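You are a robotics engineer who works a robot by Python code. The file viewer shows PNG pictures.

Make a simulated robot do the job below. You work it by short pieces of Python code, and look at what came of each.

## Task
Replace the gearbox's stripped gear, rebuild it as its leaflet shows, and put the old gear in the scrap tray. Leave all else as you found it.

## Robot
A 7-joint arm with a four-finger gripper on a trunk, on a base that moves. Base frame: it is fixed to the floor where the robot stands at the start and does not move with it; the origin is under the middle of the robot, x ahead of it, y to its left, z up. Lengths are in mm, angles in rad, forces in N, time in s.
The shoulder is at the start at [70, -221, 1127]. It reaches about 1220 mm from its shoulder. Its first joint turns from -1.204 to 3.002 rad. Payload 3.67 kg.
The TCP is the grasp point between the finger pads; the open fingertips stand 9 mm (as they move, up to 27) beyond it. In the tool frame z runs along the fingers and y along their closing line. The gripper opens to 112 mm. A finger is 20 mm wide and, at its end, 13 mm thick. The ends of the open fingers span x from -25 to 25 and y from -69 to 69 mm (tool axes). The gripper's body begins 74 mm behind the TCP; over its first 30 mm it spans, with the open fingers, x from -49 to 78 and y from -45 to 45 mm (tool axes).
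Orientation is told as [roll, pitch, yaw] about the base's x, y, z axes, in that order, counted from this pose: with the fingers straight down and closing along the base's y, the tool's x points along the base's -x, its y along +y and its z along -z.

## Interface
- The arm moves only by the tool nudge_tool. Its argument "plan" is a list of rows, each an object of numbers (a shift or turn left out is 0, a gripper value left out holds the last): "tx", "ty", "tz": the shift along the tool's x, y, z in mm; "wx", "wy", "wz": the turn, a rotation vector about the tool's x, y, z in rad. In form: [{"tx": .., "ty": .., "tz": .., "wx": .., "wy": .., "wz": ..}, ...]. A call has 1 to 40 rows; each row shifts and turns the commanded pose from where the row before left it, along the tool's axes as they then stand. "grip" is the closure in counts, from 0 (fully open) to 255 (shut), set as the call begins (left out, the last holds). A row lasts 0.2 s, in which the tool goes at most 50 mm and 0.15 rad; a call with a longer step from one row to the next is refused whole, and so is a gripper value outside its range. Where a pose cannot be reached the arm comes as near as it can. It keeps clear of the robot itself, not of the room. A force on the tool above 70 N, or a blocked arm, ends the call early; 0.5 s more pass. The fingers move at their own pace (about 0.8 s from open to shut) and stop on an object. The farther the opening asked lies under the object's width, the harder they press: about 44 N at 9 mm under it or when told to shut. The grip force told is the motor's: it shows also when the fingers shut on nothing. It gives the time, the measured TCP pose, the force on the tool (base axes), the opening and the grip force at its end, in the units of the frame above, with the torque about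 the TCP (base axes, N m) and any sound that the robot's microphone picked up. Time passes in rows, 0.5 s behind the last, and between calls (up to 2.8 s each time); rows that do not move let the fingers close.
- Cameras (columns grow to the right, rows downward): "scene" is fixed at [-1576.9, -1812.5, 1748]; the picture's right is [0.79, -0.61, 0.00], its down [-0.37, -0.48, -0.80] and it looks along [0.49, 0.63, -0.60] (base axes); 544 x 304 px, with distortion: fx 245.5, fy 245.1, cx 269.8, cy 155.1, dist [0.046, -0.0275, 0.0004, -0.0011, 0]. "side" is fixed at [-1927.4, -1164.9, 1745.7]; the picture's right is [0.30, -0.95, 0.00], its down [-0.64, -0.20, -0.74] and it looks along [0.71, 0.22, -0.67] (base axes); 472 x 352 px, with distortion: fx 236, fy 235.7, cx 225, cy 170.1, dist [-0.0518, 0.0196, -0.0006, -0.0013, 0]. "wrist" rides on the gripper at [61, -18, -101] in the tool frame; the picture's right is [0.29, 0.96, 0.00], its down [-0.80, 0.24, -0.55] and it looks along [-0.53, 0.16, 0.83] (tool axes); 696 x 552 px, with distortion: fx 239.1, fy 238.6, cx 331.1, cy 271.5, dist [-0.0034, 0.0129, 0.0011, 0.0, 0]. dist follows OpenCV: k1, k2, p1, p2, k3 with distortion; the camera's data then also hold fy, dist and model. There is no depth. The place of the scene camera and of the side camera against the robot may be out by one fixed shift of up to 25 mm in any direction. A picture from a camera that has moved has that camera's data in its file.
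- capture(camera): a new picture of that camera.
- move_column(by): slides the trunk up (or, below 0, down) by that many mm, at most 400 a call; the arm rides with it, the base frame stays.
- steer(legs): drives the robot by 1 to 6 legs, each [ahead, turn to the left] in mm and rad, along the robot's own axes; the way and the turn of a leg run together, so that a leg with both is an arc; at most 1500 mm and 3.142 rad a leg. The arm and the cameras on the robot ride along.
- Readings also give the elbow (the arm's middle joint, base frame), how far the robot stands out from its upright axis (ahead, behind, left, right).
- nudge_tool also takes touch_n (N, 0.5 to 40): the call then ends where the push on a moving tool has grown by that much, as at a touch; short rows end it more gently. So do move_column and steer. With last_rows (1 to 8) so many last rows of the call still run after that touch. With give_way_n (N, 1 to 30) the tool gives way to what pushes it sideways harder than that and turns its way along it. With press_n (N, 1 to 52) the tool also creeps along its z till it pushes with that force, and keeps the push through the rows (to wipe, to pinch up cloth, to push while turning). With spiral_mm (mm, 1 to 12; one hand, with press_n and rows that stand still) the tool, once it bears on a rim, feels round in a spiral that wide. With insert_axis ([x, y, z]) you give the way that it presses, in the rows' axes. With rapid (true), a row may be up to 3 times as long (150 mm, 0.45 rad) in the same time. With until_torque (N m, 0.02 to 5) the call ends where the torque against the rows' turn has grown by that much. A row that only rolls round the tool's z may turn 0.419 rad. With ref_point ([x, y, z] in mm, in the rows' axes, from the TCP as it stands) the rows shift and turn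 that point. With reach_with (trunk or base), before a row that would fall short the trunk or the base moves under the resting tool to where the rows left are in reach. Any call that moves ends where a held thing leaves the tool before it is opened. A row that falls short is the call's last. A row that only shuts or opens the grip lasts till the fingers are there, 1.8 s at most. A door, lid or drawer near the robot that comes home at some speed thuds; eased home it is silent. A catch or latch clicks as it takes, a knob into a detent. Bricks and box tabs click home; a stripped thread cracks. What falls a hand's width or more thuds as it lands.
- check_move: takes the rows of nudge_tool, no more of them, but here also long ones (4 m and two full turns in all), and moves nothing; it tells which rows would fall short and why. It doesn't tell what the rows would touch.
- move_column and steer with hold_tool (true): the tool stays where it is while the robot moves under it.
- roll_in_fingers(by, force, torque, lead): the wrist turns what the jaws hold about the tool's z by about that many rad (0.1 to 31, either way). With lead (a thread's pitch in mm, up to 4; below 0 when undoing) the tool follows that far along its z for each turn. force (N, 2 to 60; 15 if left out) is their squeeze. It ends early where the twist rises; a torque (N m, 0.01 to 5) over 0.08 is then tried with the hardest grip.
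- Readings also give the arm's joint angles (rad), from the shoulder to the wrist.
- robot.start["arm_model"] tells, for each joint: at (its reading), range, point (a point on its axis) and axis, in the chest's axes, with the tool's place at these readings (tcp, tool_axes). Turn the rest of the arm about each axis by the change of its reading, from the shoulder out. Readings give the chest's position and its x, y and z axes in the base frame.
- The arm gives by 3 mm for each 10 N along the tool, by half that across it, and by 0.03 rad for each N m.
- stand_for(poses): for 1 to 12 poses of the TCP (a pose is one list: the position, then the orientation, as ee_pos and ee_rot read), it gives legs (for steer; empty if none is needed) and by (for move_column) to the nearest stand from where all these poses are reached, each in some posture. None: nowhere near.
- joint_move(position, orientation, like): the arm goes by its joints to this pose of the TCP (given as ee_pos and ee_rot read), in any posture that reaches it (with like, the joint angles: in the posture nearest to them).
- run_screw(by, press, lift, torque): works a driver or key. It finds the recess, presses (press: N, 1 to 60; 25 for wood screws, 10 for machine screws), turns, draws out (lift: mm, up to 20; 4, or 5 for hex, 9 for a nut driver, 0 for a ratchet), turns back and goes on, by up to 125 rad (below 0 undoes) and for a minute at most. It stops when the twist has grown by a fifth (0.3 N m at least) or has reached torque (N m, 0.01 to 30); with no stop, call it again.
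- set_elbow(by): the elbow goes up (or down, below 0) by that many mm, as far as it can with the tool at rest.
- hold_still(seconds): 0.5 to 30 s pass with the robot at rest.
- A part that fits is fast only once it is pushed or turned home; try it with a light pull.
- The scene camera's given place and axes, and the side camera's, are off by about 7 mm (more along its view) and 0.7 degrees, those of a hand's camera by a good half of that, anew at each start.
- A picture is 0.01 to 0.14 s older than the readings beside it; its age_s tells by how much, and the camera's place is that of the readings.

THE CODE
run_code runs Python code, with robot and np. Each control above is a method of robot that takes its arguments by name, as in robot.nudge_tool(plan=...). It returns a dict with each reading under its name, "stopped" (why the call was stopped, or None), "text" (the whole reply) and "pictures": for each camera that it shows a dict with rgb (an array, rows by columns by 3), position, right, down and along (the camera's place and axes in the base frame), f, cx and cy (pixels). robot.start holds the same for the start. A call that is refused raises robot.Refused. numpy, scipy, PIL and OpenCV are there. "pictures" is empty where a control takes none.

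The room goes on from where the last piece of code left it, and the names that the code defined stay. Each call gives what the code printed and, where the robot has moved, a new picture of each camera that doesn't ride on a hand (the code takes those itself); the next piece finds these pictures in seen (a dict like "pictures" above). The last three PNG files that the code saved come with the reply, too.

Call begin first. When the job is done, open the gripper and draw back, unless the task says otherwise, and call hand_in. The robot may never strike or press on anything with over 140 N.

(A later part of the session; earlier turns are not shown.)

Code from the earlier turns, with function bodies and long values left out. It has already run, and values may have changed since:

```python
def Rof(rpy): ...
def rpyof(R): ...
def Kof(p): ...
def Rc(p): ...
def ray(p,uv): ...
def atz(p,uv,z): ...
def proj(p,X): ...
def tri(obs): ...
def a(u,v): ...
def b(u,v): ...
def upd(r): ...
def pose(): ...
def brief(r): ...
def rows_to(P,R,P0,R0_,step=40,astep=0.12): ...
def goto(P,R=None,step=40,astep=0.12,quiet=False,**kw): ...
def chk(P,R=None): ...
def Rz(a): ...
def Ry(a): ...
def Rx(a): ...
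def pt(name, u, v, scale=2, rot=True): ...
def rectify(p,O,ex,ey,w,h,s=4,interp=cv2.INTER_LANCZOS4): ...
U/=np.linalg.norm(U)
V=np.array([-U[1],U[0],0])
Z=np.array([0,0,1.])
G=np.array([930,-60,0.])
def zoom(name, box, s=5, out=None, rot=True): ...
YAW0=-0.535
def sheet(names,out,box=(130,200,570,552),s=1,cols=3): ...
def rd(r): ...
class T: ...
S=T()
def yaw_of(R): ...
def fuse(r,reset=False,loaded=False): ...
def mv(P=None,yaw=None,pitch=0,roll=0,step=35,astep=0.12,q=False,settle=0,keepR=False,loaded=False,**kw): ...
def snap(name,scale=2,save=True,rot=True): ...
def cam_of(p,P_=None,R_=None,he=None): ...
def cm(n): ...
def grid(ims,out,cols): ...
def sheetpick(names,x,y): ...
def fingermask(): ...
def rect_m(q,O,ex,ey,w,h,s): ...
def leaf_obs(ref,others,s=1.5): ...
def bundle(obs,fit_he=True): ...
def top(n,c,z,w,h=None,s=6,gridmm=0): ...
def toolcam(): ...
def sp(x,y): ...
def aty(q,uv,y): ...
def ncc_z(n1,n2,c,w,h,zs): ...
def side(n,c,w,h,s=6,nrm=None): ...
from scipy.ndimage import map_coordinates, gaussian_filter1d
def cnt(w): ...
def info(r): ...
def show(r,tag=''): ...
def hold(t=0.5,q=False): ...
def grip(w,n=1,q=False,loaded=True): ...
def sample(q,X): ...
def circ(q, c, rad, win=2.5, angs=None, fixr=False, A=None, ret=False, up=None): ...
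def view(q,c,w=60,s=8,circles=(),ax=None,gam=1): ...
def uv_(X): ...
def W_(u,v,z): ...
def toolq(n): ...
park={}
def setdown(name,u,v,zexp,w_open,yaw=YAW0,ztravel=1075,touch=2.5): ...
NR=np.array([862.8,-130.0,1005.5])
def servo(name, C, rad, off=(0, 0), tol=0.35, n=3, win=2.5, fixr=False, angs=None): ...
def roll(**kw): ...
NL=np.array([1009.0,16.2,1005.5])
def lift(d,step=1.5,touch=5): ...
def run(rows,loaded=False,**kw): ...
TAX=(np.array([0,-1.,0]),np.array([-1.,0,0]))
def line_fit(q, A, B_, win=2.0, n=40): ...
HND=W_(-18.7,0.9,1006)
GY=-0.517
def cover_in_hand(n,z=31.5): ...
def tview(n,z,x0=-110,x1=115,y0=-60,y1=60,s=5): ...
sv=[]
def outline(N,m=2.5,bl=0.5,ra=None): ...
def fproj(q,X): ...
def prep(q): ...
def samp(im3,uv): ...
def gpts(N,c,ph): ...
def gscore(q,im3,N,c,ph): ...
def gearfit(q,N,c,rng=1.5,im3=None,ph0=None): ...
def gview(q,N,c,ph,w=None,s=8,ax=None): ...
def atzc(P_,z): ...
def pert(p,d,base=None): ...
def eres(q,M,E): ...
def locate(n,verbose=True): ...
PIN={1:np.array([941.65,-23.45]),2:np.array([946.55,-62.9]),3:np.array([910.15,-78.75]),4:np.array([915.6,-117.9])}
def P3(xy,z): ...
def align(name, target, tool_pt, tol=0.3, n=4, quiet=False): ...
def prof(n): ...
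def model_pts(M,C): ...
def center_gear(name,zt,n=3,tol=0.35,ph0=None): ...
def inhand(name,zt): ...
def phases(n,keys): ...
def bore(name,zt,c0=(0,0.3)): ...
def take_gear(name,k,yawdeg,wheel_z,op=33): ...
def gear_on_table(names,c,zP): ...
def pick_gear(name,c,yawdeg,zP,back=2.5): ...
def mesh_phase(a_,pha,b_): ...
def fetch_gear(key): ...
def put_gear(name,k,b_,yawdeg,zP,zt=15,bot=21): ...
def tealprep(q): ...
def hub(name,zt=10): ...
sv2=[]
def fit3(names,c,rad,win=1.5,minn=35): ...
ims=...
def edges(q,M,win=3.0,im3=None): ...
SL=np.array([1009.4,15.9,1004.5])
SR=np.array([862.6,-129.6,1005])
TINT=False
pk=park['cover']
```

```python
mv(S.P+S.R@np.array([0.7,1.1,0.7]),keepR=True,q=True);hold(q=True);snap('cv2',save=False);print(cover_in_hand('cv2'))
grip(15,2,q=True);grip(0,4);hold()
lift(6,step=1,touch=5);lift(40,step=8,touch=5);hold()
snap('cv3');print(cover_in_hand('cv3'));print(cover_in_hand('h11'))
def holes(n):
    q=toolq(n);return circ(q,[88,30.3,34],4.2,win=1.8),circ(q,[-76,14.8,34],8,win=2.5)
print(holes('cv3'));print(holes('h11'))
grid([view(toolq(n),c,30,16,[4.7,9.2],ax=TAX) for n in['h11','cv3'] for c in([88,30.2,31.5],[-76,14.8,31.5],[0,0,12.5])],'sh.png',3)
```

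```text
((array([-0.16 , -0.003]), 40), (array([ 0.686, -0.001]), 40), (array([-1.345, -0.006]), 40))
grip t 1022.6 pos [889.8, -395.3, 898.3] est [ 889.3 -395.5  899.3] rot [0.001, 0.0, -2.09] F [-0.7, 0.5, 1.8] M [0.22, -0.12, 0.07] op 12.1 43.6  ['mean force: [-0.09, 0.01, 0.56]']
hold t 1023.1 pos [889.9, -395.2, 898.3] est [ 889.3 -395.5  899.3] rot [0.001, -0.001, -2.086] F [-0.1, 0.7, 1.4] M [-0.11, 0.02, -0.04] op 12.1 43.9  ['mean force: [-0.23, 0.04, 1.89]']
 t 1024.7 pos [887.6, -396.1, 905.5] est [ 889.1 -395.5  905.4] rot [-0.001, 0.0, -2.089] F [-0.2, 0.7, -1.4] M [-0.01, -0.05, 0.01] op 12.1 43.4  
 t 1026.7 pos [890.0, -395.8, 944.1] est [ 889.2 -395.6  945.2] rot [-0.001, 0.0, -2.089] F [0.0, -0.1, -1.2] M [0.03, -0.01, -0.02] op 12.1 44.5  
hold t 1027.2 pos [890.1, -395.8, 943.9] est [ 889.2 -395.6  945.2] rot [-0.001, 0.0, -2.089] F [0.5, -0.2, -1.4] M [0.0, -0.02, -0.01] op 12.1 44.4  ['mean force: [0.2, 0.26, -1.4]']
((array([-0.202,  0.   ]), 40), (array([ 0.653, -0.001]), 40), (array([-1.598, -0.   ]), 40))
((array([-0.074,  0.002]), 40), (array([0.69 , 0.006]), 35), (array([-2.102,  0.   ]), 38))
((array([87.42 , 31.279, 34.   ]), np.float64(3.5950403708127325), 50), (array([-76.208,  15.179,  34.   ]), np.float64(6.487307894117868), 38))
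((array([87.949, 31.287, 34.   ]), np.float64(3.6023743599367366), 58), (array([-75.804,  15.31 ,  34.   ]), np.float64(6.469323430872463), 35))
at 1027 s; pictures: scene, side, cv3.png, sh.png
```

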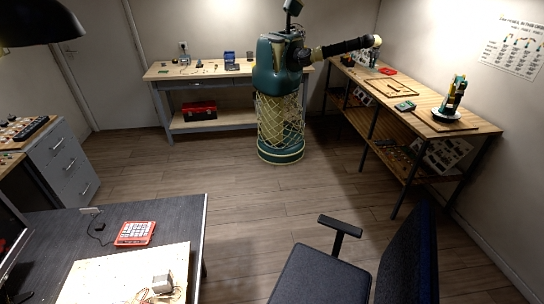

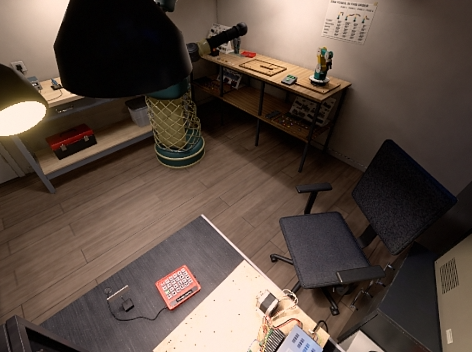

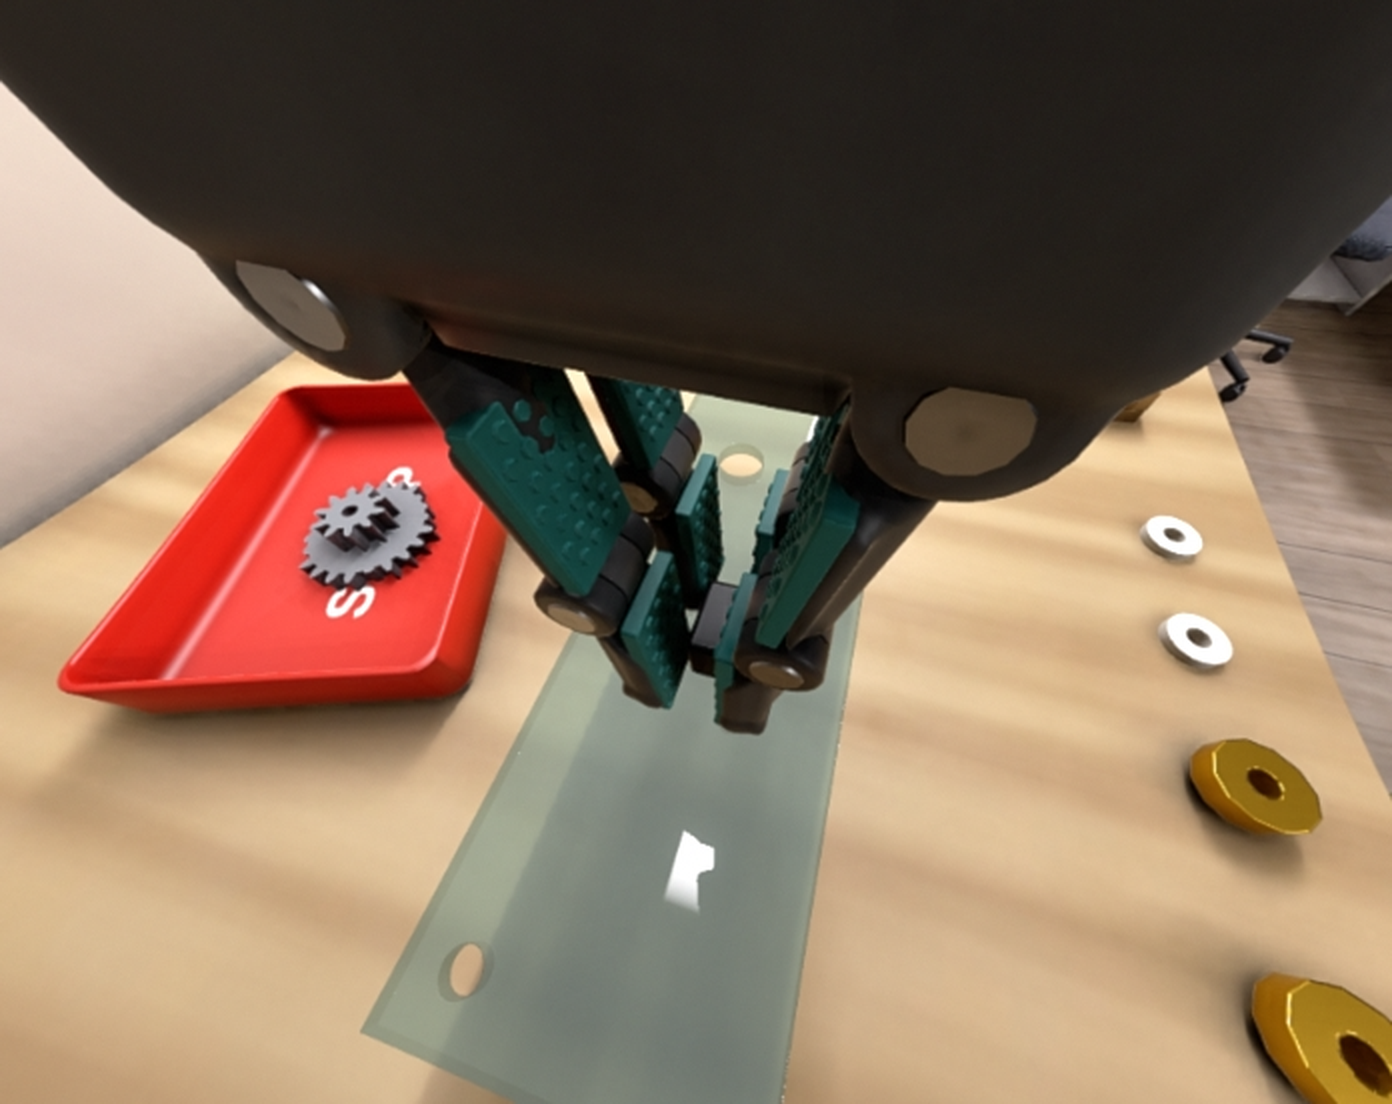

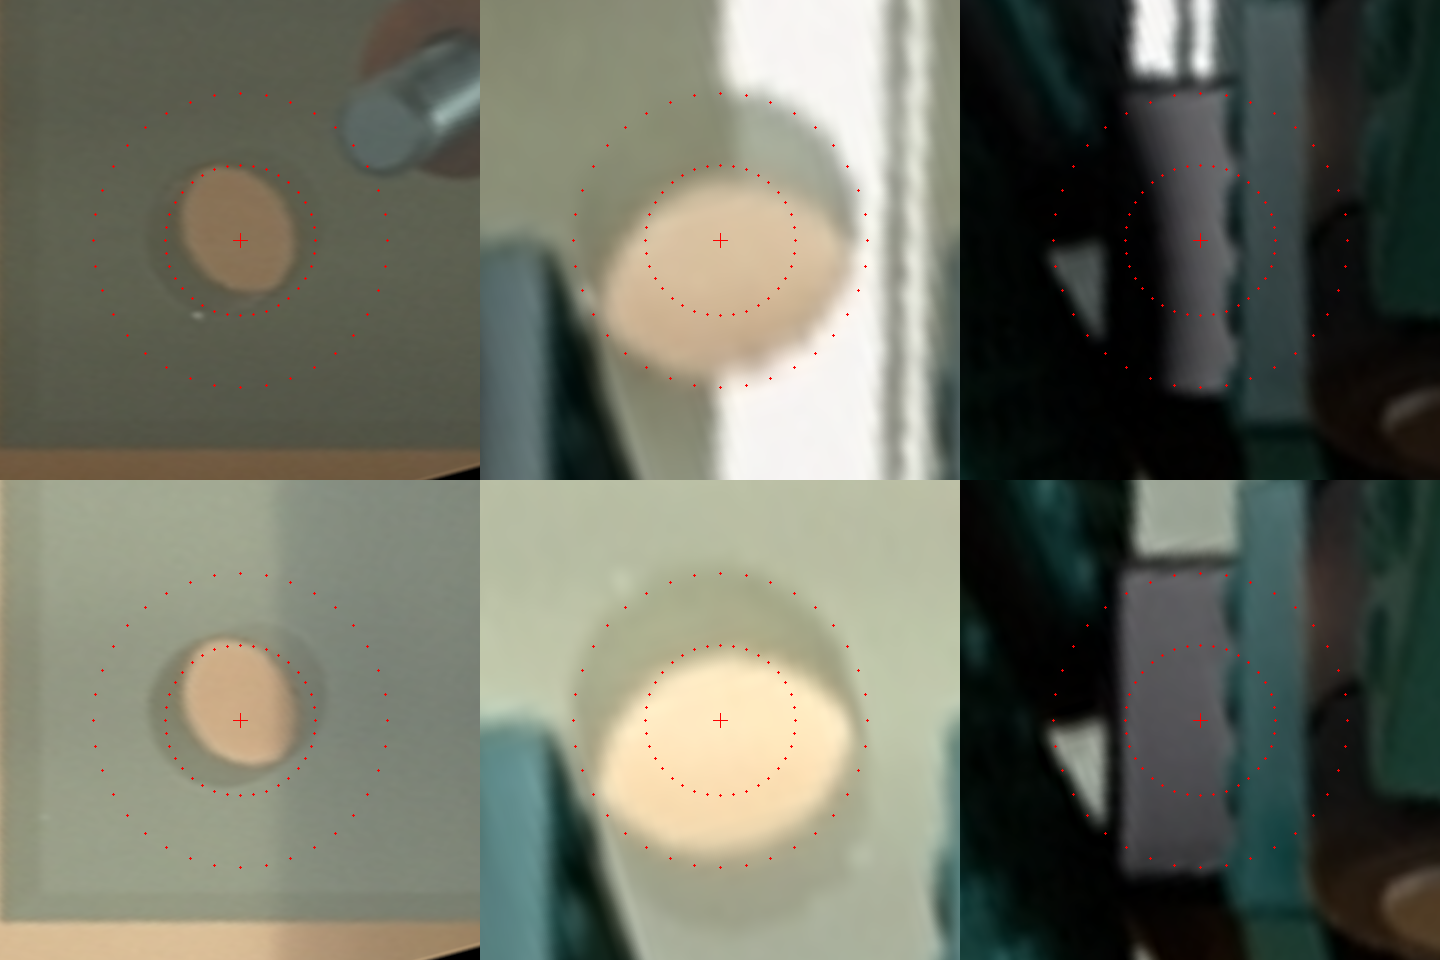

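```python
mv([S.P[0],S.P[1],1085],q=True)
mv(W_(310,0.9,1085),q=True,step=25)
YC=-2.0905
mv(P3([939.7,-45.3],1085),YC,q=True,step=25)
mv(P3([939.7,-45.3],1046),step=6,q=True)
TINT=True
Rn=Rof([0,0,YC]);HL=np.array([87.45,30.8,35]);HR=HL+Rn.T@(P3(SR,0)-P3(SL,0));HH=HL+Rn.T@(P3(PIN[4],0)-P3(SL,0));print(HR,HH)
def cover_err(name):
    hold(q=True);snap(name,save=False);P_,R_=locate(name)
    eL=P3(SL,0)-P3(P_+R_@HL,0);eR=P3(SR,0)-P3(P_+R_@HR,0)
    dy=YC-rpyof(R_)[2]
    print('  eL',eL[:2].round(2),'eR',eR[:2].round(2),'dyaw',round(dy,4),'z',P_[2].round(1),'tilt',(R_[:2,2]*1000).round(1))
    return (eL+eR)/2,dy,max(np.linalg.norm(eL),np.linalg.norm(eR))
for i in range(7):
    e,dy,m=cover_err('cv4')
    if m<0.5 or i==6:break
    t=S.R.T@(e*0.75)
    run([dict(tx=t[0],ty=t[1],tz=t[2],wz=float(-dy*0.75) if abs(dy)>0.002 else 0.)])
grid([tview(n,31.5,s=5) for n in['h10','cv4']],'sh.png',1)
```

```text
[-111.743  -24.359   35.   ] [-75.801  15.505  35.   ]
locate cv4 d [-0.33 -0.45 -0.21  2.11 -1.73  1.07] sd [0.28 0.18 0.24] rms 0.96 [19 29  0 17  0 28]
  eL [-0.26  0.82] eR [-0.47  1.03] dyaw -0.0014 z 1045.7 tilt [1.9 2.2]
locate cv4 d [-0.49  0.2  -0.39  1.97 -0.89 -0.29] sd [0.28 0.19 0.25] rms 0.97 [19 22  0 17  0 28]
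  eL [ 0.03 -0.54] eR [-0.04 -0.48] dyaw -0.0005 z 1045.5 tilt [0.8 2.1]
locate cv4 d [-0.63 -0.46 -0.28  2.09 -0.8   0.02] sd [0.28 0.19 0.24] rms 0.99 [19 25  0 18  0 28]
  eL [0.21 0.49] eR [0.09 0.61] dyaw -0.0009 z 1045.5 tilt [0.7 2.1]
locate cv4 d [-0.49  0.36 -0.1   1.63 -0.41  0.16] sd [0.28 0.19 0.25] rms 1.02 [19 22  0 17  0 28]
  eL [-0.03 -0.81] eR [-0.18 -0.66] dyaw -0.001 z 1045.6 tilt [0.3 1.7]
locate cv4 d [-0.08  0.56 -0.93  0.62 -1.64  1.47] sd [0.28 0.19 0.24] rms 1.11 [19 26  0 18  0 27]
  eL [-0.3  -0.65] eR [-0.69 -0.27] dyaw -0.0026 z 1044.6 tilt [1.3 0.8]
locate cv4 d [-0.12 -0.43 -0.52  2.48 -1.55  1.61] sd [0.28 0.18 0.24] rms 0.95 [19 28  0 18  0 27]
  eL [-0.05  0.75] eR [-0.19  0.89] dyaw -0.001 z 1044.9 tilt [1.2 2.7]
locate cv4 d [ 0.06 -0.81 -0.61  1.09 -1.48  2.75] sd [0.27 0.18 0.24] rms 0.99 [19 28  0 18  0 27]
  eL [-0.06  0.48] eR [-0.37  0.79] dyaw -0.0021 z 1044.8 tilt [1.1 1.3]
at 1041 s; pictures: scene, side, sh.png
```

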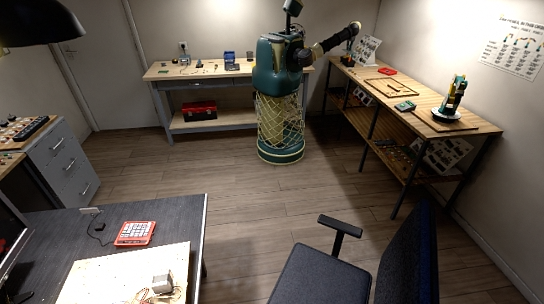

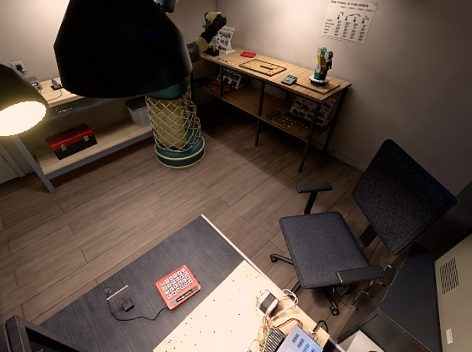

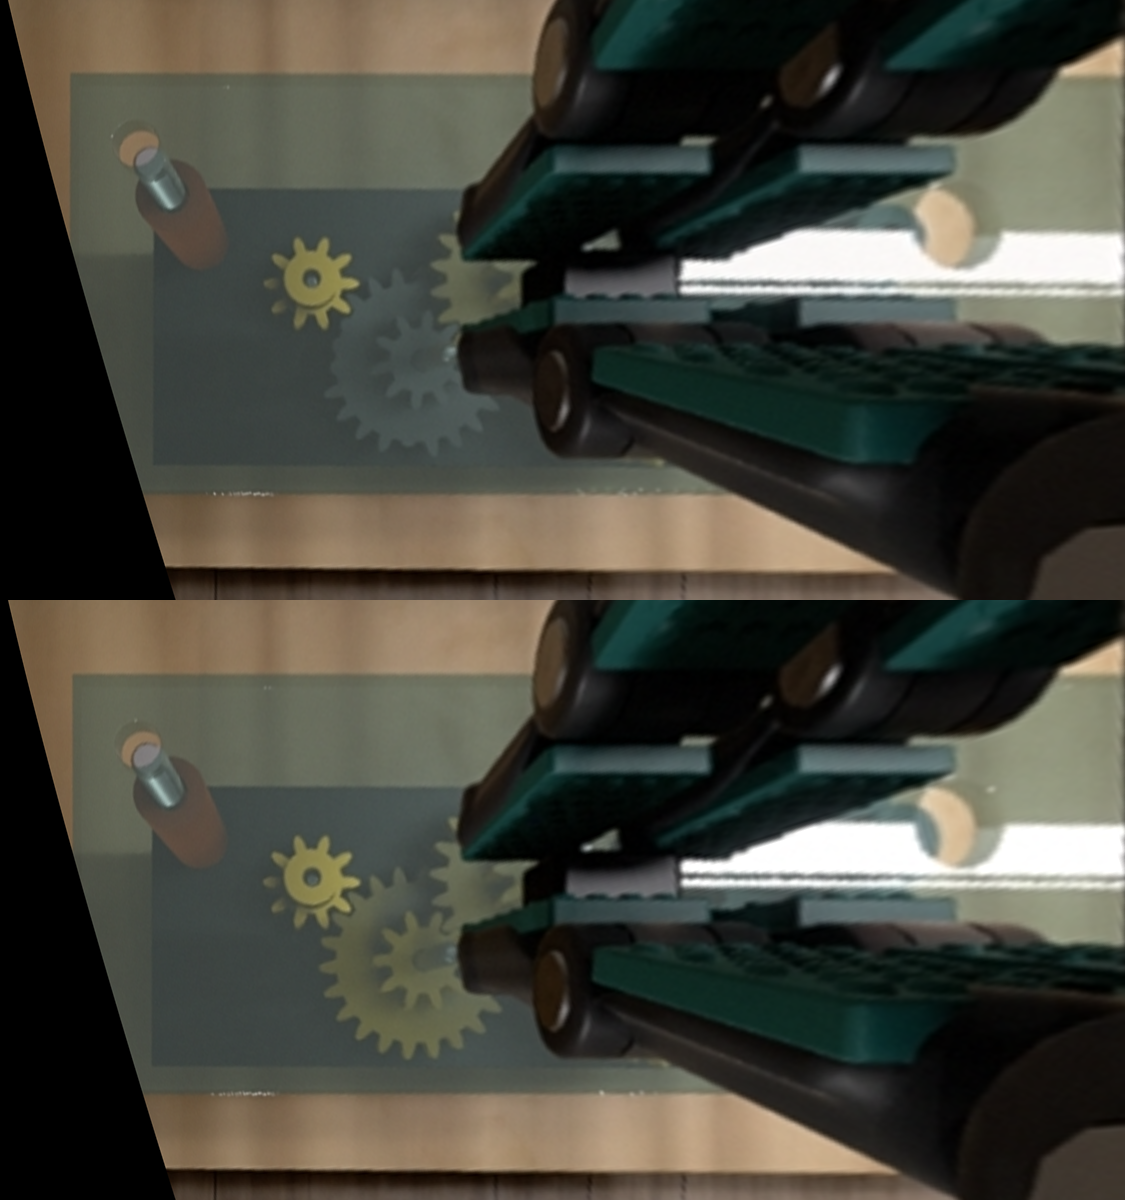

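```python
r=mv([S.P[0]-0.1,S.P[1]+0.25,1031],keepR=True,step=0.6,touch_n=3.5);hold()
cover_err('cv5')
if not r['stopped']:
    r=mv([S.P[0],S.P[1],1012],keepR=True,step=0.6,touch_n=3.5);hold()
    cover_err('cv5')
print(cover_in_hand('cv5'))
snap('cv5')
```

```text
t 1046.4 pos [940.4, -44.3, 1030.4] est [ 939.3  -44.3 1030.9] rot [0.001, -0.001, -2.086] F [-0.2, 0.0, -1.5] M [0.04, 0.01, -0.01] op 12.1 43.4  
hold t 1046.9 pos [940.4, -44.4, 1030.4] est [ 939.3  -44.3 1030.9] rot [0.001, -0.001, -2.086] F [-0.3, -0.5, -1.8] M [0.02, -0.02, 0.0] op 12.1 43.4  ['mean force: [-0.23, 0.17, -1.39]']
locate cv5 d [-0.02 -0.42  0.36  1.47 -2.73  1.98] sd [0.25 0.16 0.22] rms 1.03 [19 28  0 17  0 25]
  eL [-0.06 -0.16] eR [-0.35  0.13] dyaw -0.002 z 1031.3 tilt [2.4 1.5]
 t 1050.9 pos [939.3, -45.2, 1023.5] est [ 939.3  -44.3 1023.5] rot [0.002, 0.0, -2.09] F [2.4, -1.0, -1.7] M [-0.01, -0.08, -0.12] op 12.1 43.8 stopped in row 15: TOUCH 
hold t 1051.4 pos [939.4, -45.2, 1023.6] est [ 939.3  -44.3 1023.5] rot [0.002, 0.0, -2.09] F [1.4, -1.3, -1.7] M [-0.03, -0.02, -0.08] op 12.1 43.7  ['mean force: [1.8, -1.59, -1.8]']
locate cv5 d [-0.8  -0.65  0.4  -0.2  -2.77 -0.15] sd [0.23 0.16 0.21] rms 1.18 [18 26  0 15  0 28]
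  eL [0.6  0.28] eR [0.62 0.26] dyaw 0.0002 z 1023.9 tilt [ 2.5 -0.2]
((array([-0.114,  0.001]), 40), (array([0.344, 0.027]), 30), (array([-1.586, -0.001]), 39))
at 1052 s; pictures: scene, side, cv5.png
```

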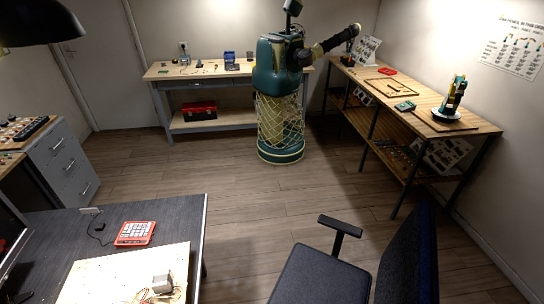

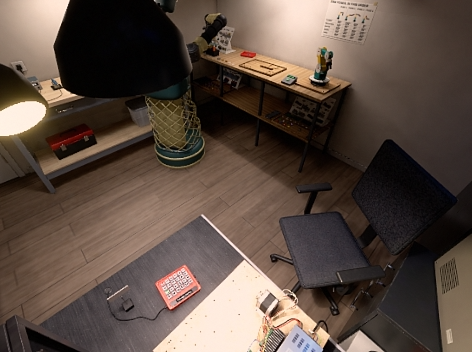

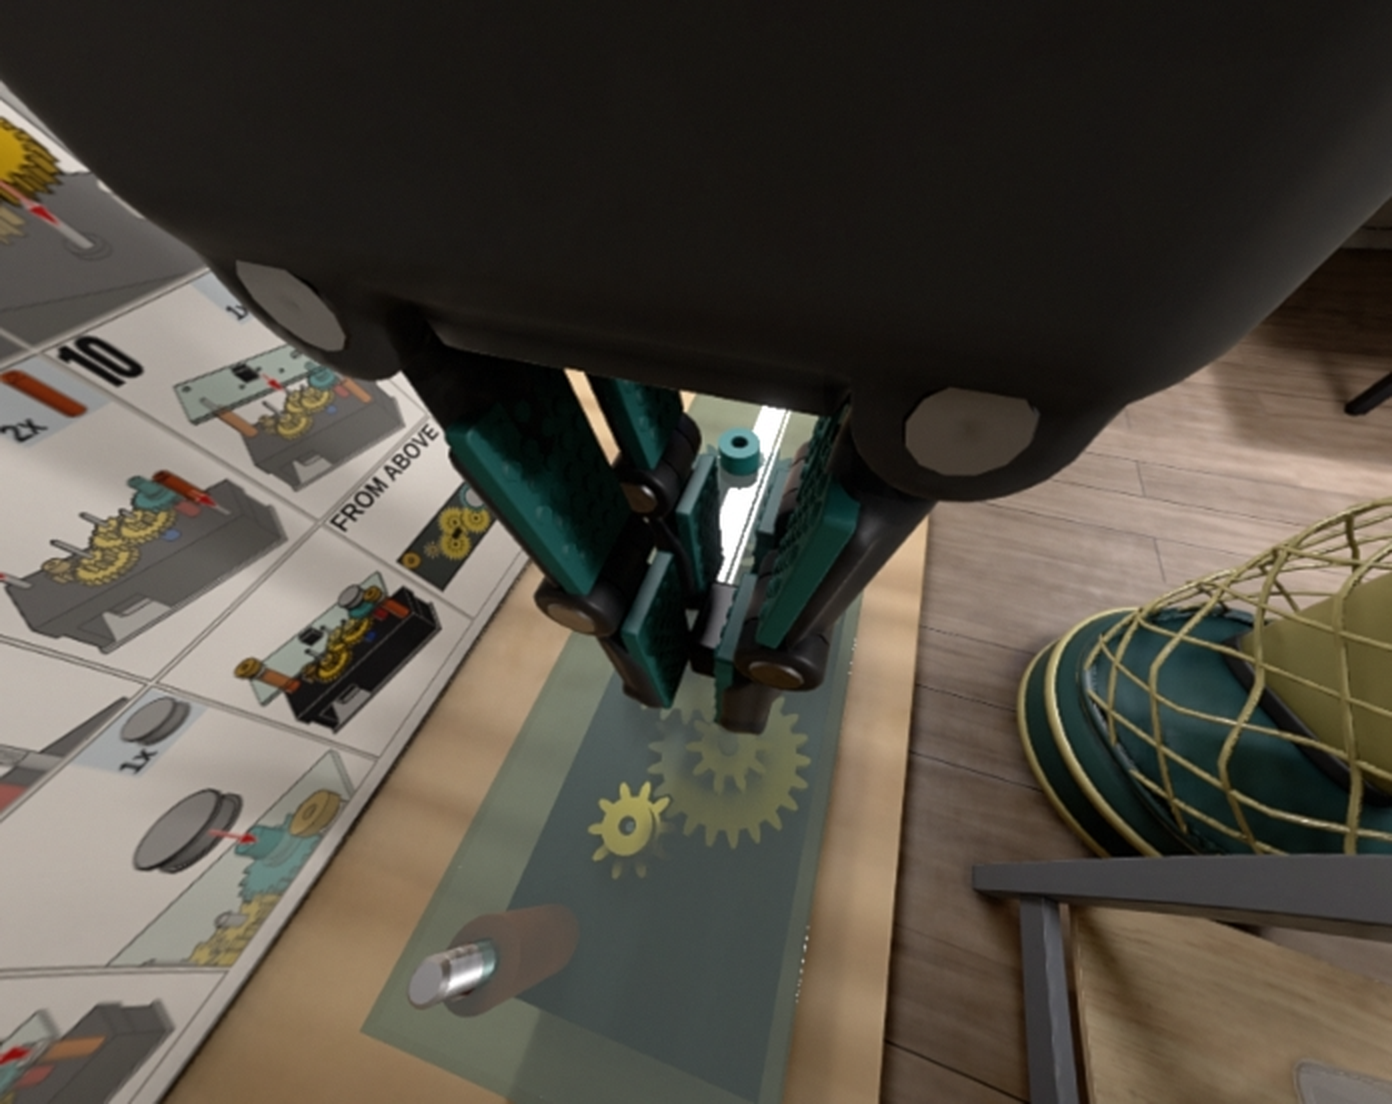

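```python
mv(S.P+np.array([0.6,-0.2,0]),keepR=True,loaded=True);hold()
r=mv([S.P[0],S.P[1],1013],keepR=True,step=0.6,touch_n=5);hold()
cover_err('cv6')
snap('cv6')
```

```text
t 1052.1 pos [939.6, -45.1, 1023.8] est [ 939.9  -44.5 1023.5] rot [0.002, 0.0, -2.088] F [0.4, 0.1, -1.9] M [0.0, 0.01, 0.01] op 12.1 44.0  
hold t 1052.6 pos [939.7, -45.2, 1023.8] est [ 939.9  -44.5 1023.5] rot [0.001, 0.0, -2.088] F [0.4, 0.3, -1.5] M [-0.01, -0.06, -0.02] op 12.1 43.8  ['mean force: [0.92, -0.2, -1.2]']
 t 1055.9 pos [940.3, -44.0, 1018.0] est [ 939.9  -44.5 1018. ] rot [0.001, 0.0, -2.088] F [0.3, 0.0, -1.3] M [0.04, -0.02, 0.02] op 12.1 43.5 stopped in row 14: TOUCH 
hold t 1056.4 pos [940.3, -44.1, 1018.0] est [ 939.9  -44.5 1018. ] rot [0.001, 0.0, -2.088] F [-0.3, -0.4, -0.5] M [0.03, 0.0, 0.02] op 12.1 44.1  ['mean force: [-0.36, 0.13, -0.93]']
locate cv6 d [-0.45 -0.45  1.78  3.41 -2.07  1.13] sd [0.22 0.14 0.2 ] rms 1.06 [18 26  0 15  0 27]
  eL [-0.26  0.06] eR [-0.42  0.23] dyaw -0.0011 z 1019.8 tilt [1.8 3.4]
at 1057 s; pictures: scene, side, cv6.png
```

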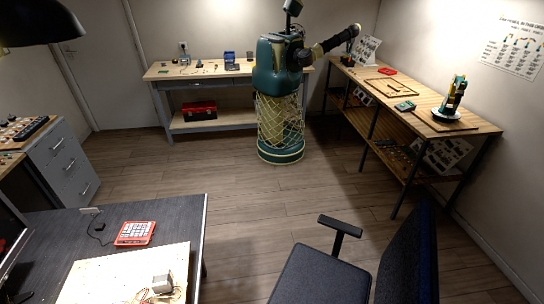

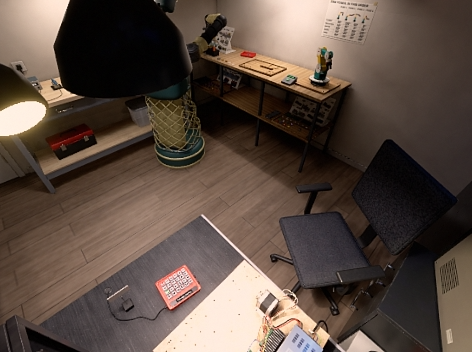

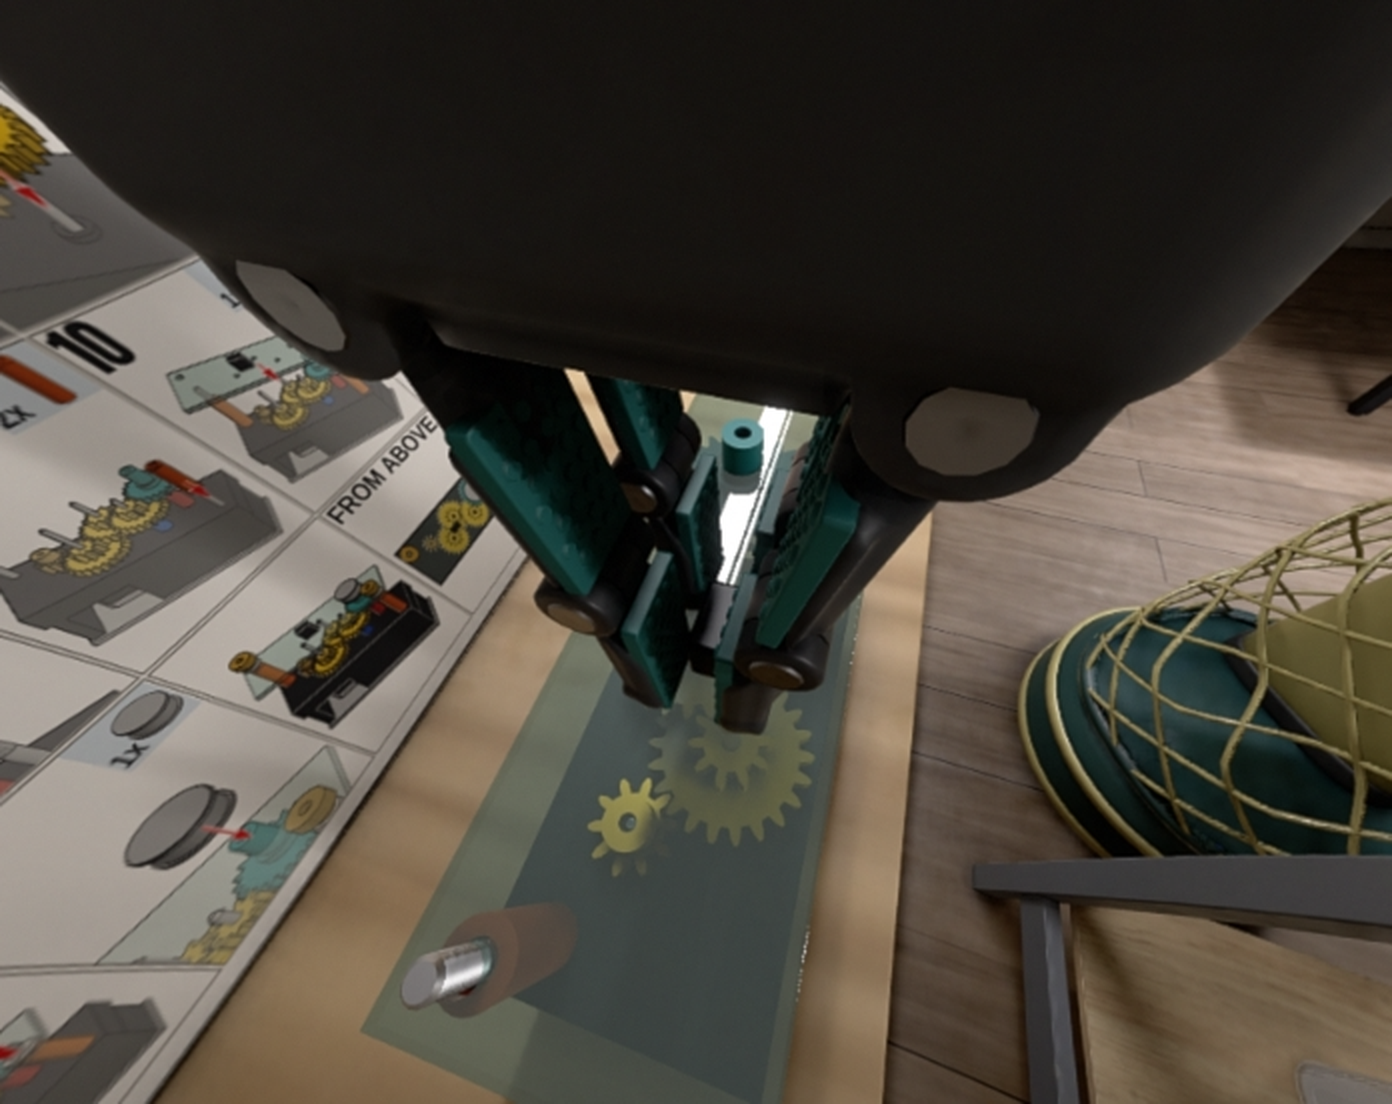

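```python
grip(24,2)
snap('cv7',save=False);print(cover_in_hand('cv7'),cover_in_hand('h3'))
lift(30,step=4,touch=3)
mv(P3(HND,1050),q=True)
mv(P3(HND,1045),YAW0,q=True);hold(q=True);snap('cv8');locate('cv8');locate('h1')
grid([tview(n,31.5,s=5) for n in['h3','cv7']],'sh.png',1)
grid([top(n,G,986,260,120,5) for n in['h1','cv8']],'sh2.png',1)
```

```text
grip t 1057.6 pos [940.1, -44.0, 1017.5] est [ 939.9  -44.5 1018. ] rot [0.001, 0.0, -2.088] F [0.0, 0.0, 0.4] M [-0.03, -0.02, 0.01] op 24.4 0.1  ['mean force: [0.21, 0.05, -0.08]']
((array([0.356, 0.   ]), 40), (array([0.175, 0.038]), 26), (array([-1.712,  0.001]), 39)) ((array([-0.691,  0.   ]), 40), (array([-0.05 ,  0.031]), 33), (array([-1.697, -0.   ]), 36))
 t 1059.6 pos [941.0, -45.2, 1047.8] est [ 940.2  -44.7 1048. ] rot [0.001, -0.001, -2.088] F [0.7, 0.3, -0.8] M [-0.01, 0.02, 0.04] op 24.4 0.1  
locate cv8 d [-0.27 -0.23  0.6  -0.41 -1.01 -1.45] sd [0.28 0.38 0.13] rms 0.46 [ 6  0 12 14 13  0]
locate h1 d [-0.07 -0.6   1.49 -0.25 -0.29 -1.32] sd [0.28 0.36 0.14] rms 0.53 [13  0 10 14 14  0]
at 1064 s; pictures: scene, side, cv8.png, sh.png, sh2.png
```

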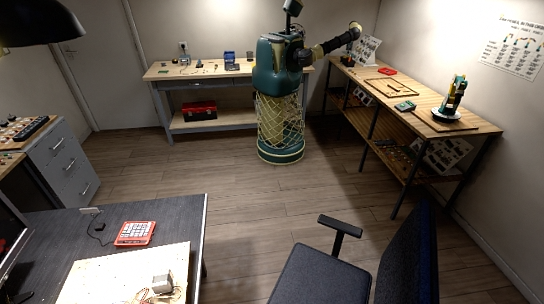

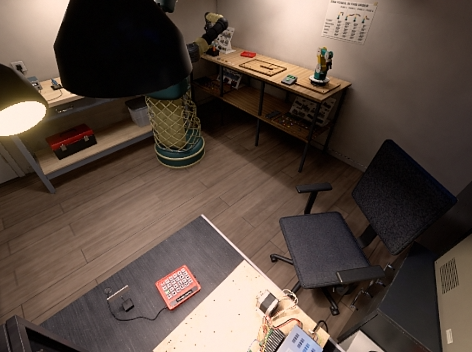

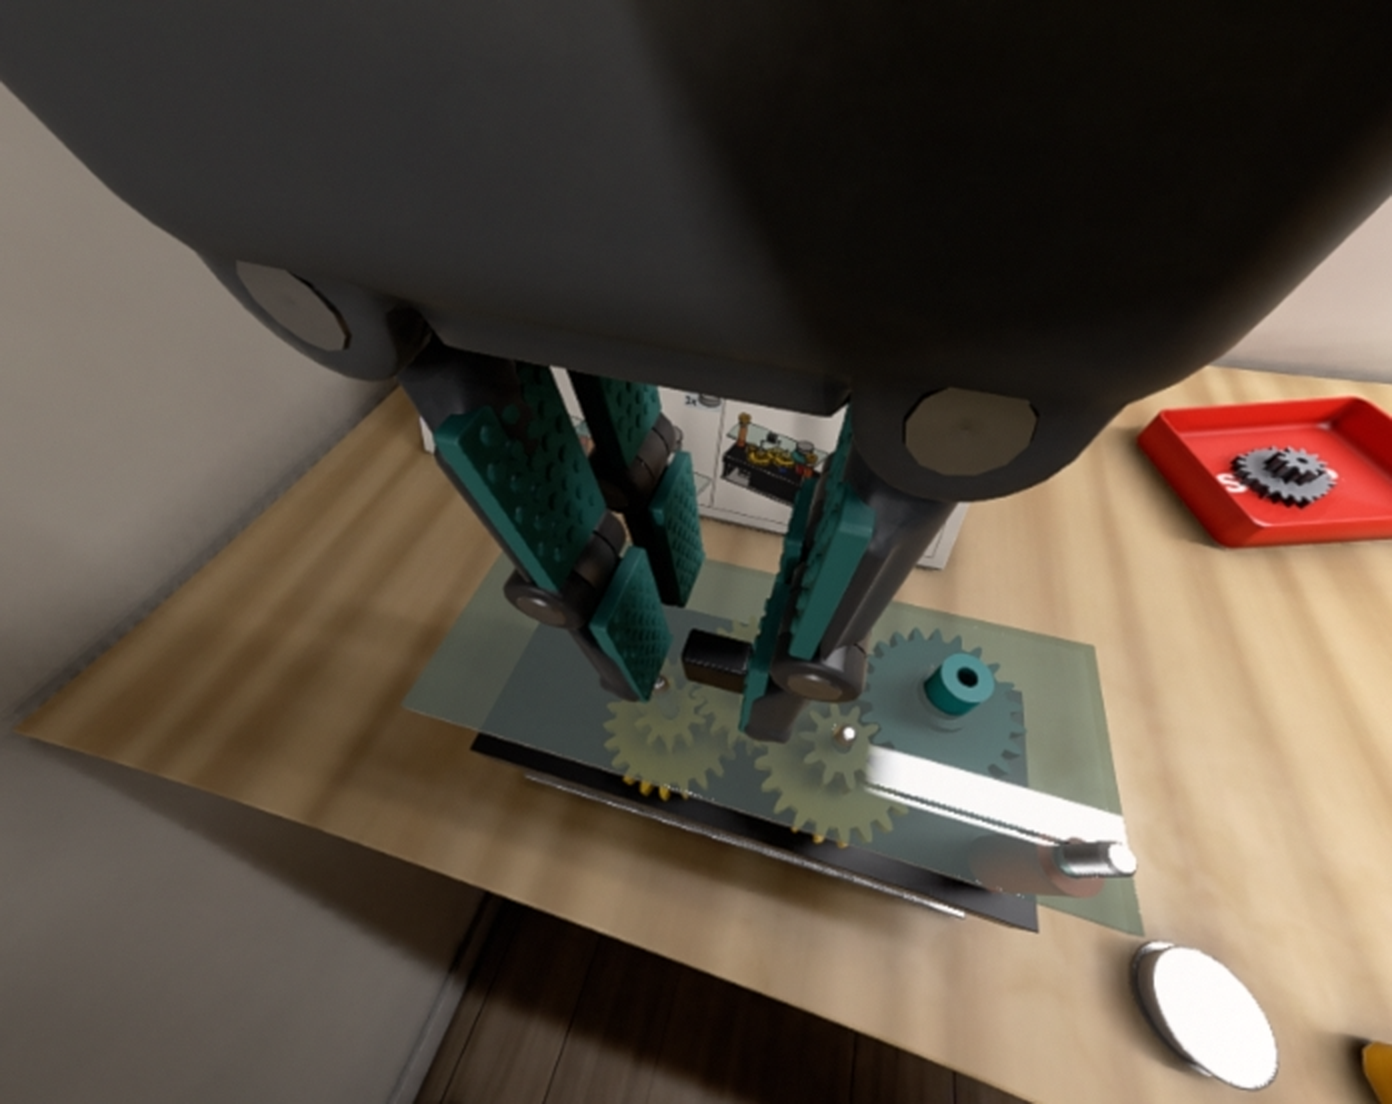

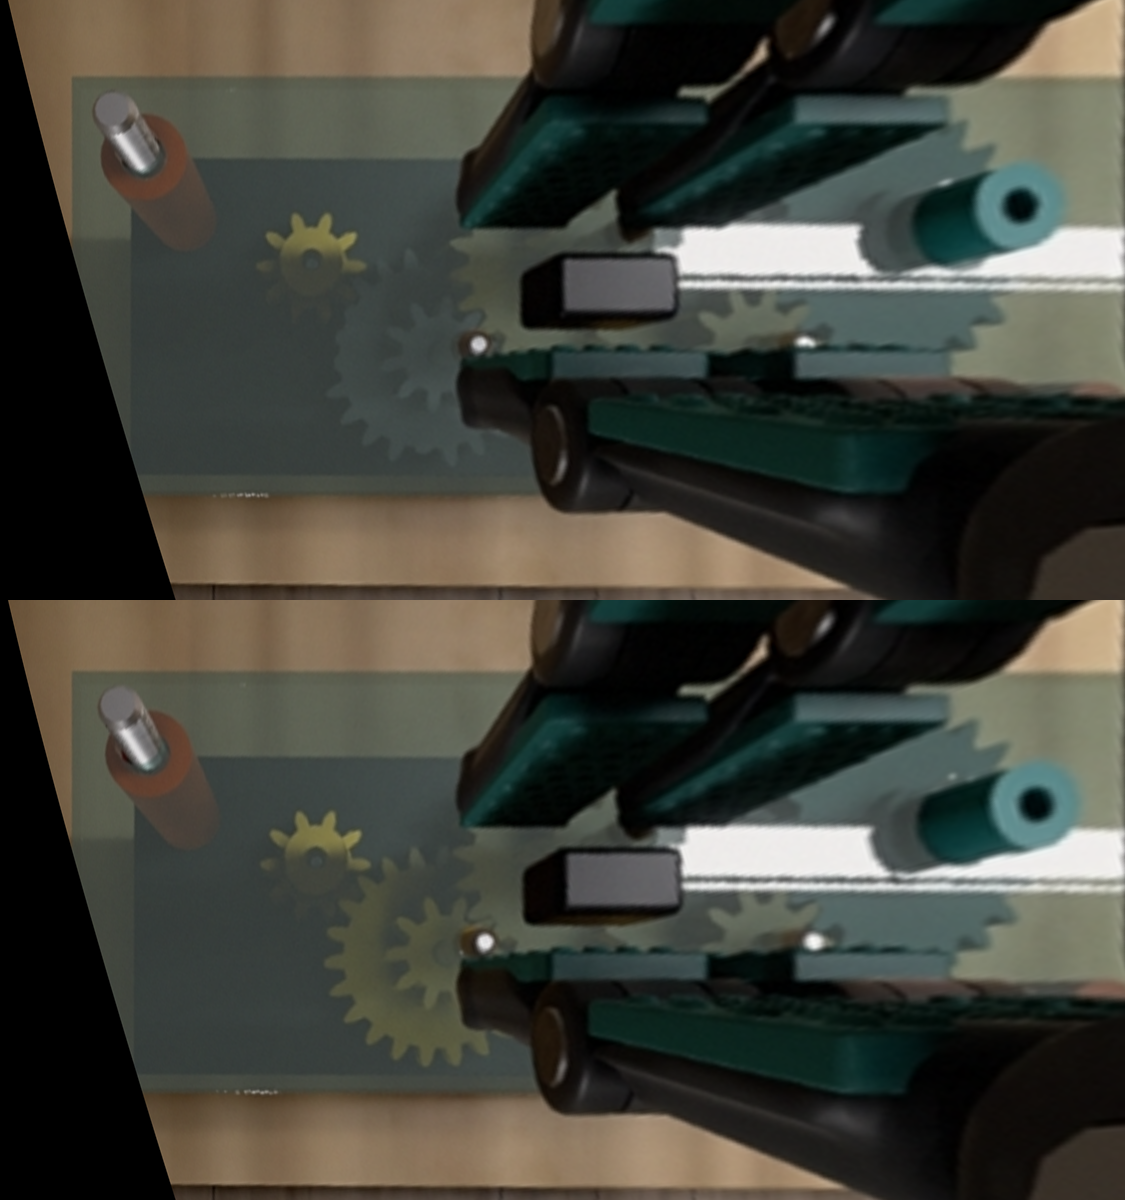

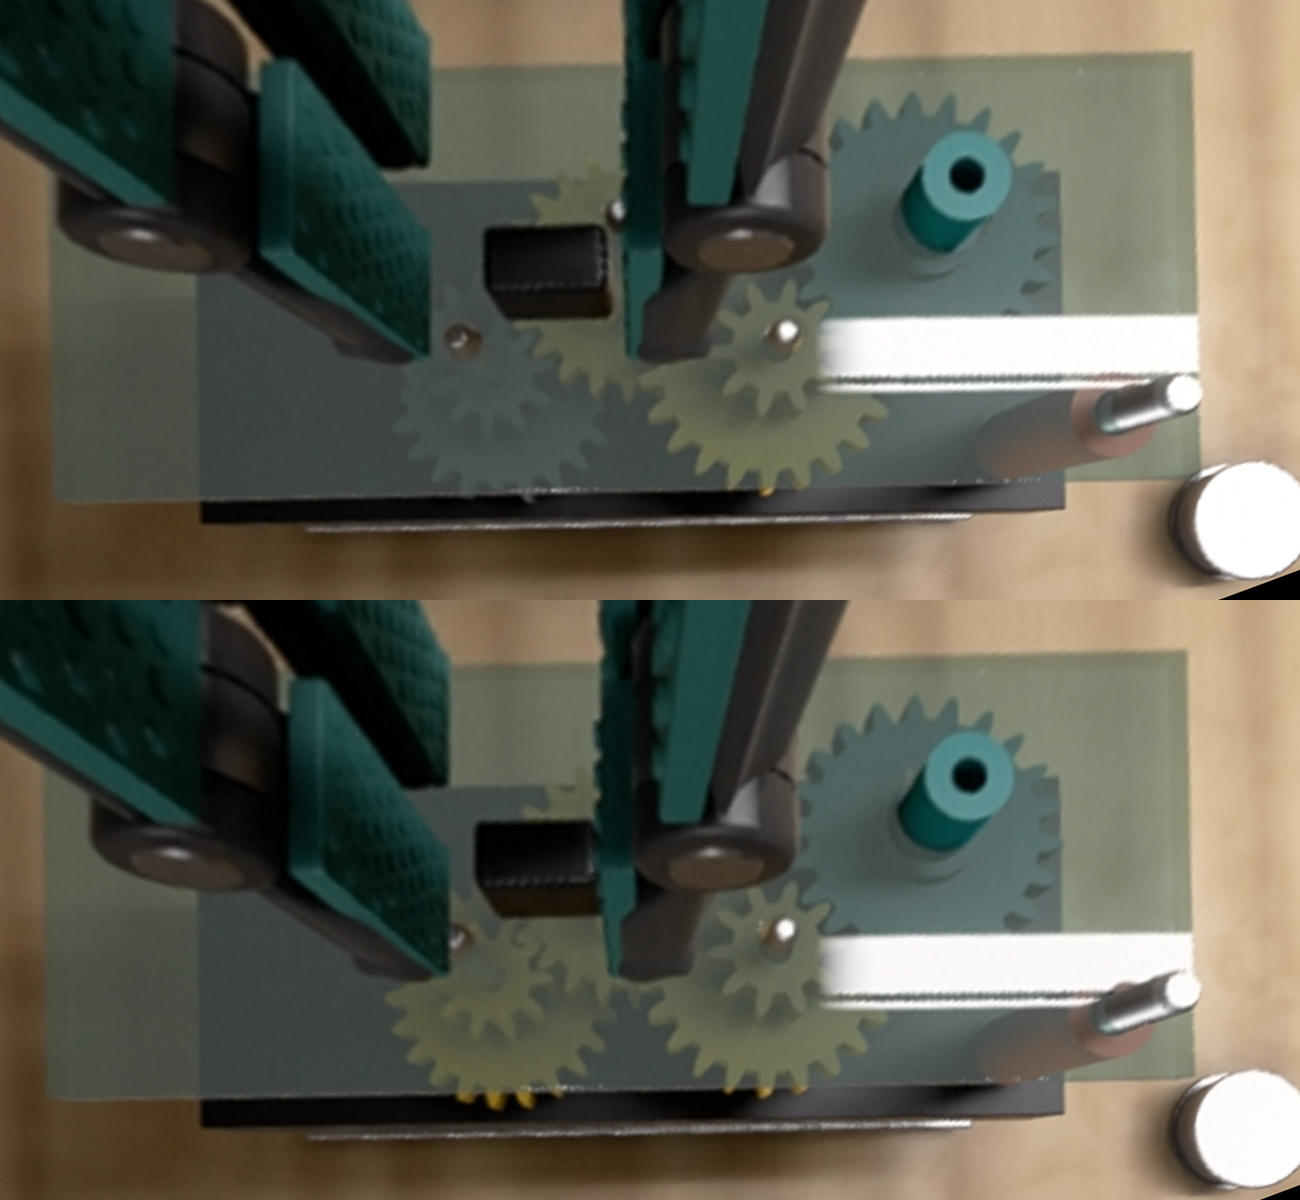

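```python
import inspect
mv([S.P[0],S.P[1],1075],q=True)
grip(31,1,q=True,loaded=False)
p=park['wR']['P']
mv([p[0],p[1],1075],YAW0,q=True,step=30)
mv([p[0],p[1],915],YAW0,q=True,step=30)
hold()
snap('a1')
c,r_,k=circ(cm('a1'),[p[0],p[1],868],11,win=3);print(c,r_,k)
grid([view(cm('a1'),c,40,12,circles=(r_,4.3))],'o.png',1)
```

```text
hold t 1070.1 pos [695.1, -373.2, 915.2] est [ 697.5 -373.3  915.1] rot [0.0, -0.001, -0.537] F [-0.8, -0.5, 0.1] M [0.0, -0.02, 0.01] op 31.6 0.1  ['mean force: [0.26, 0.33, -0.32]']
[ 699.681 -373.552  868.   ] 10.975954364909134 72
at 1070 s; pictures: scene, side, a1.png, o.png
```

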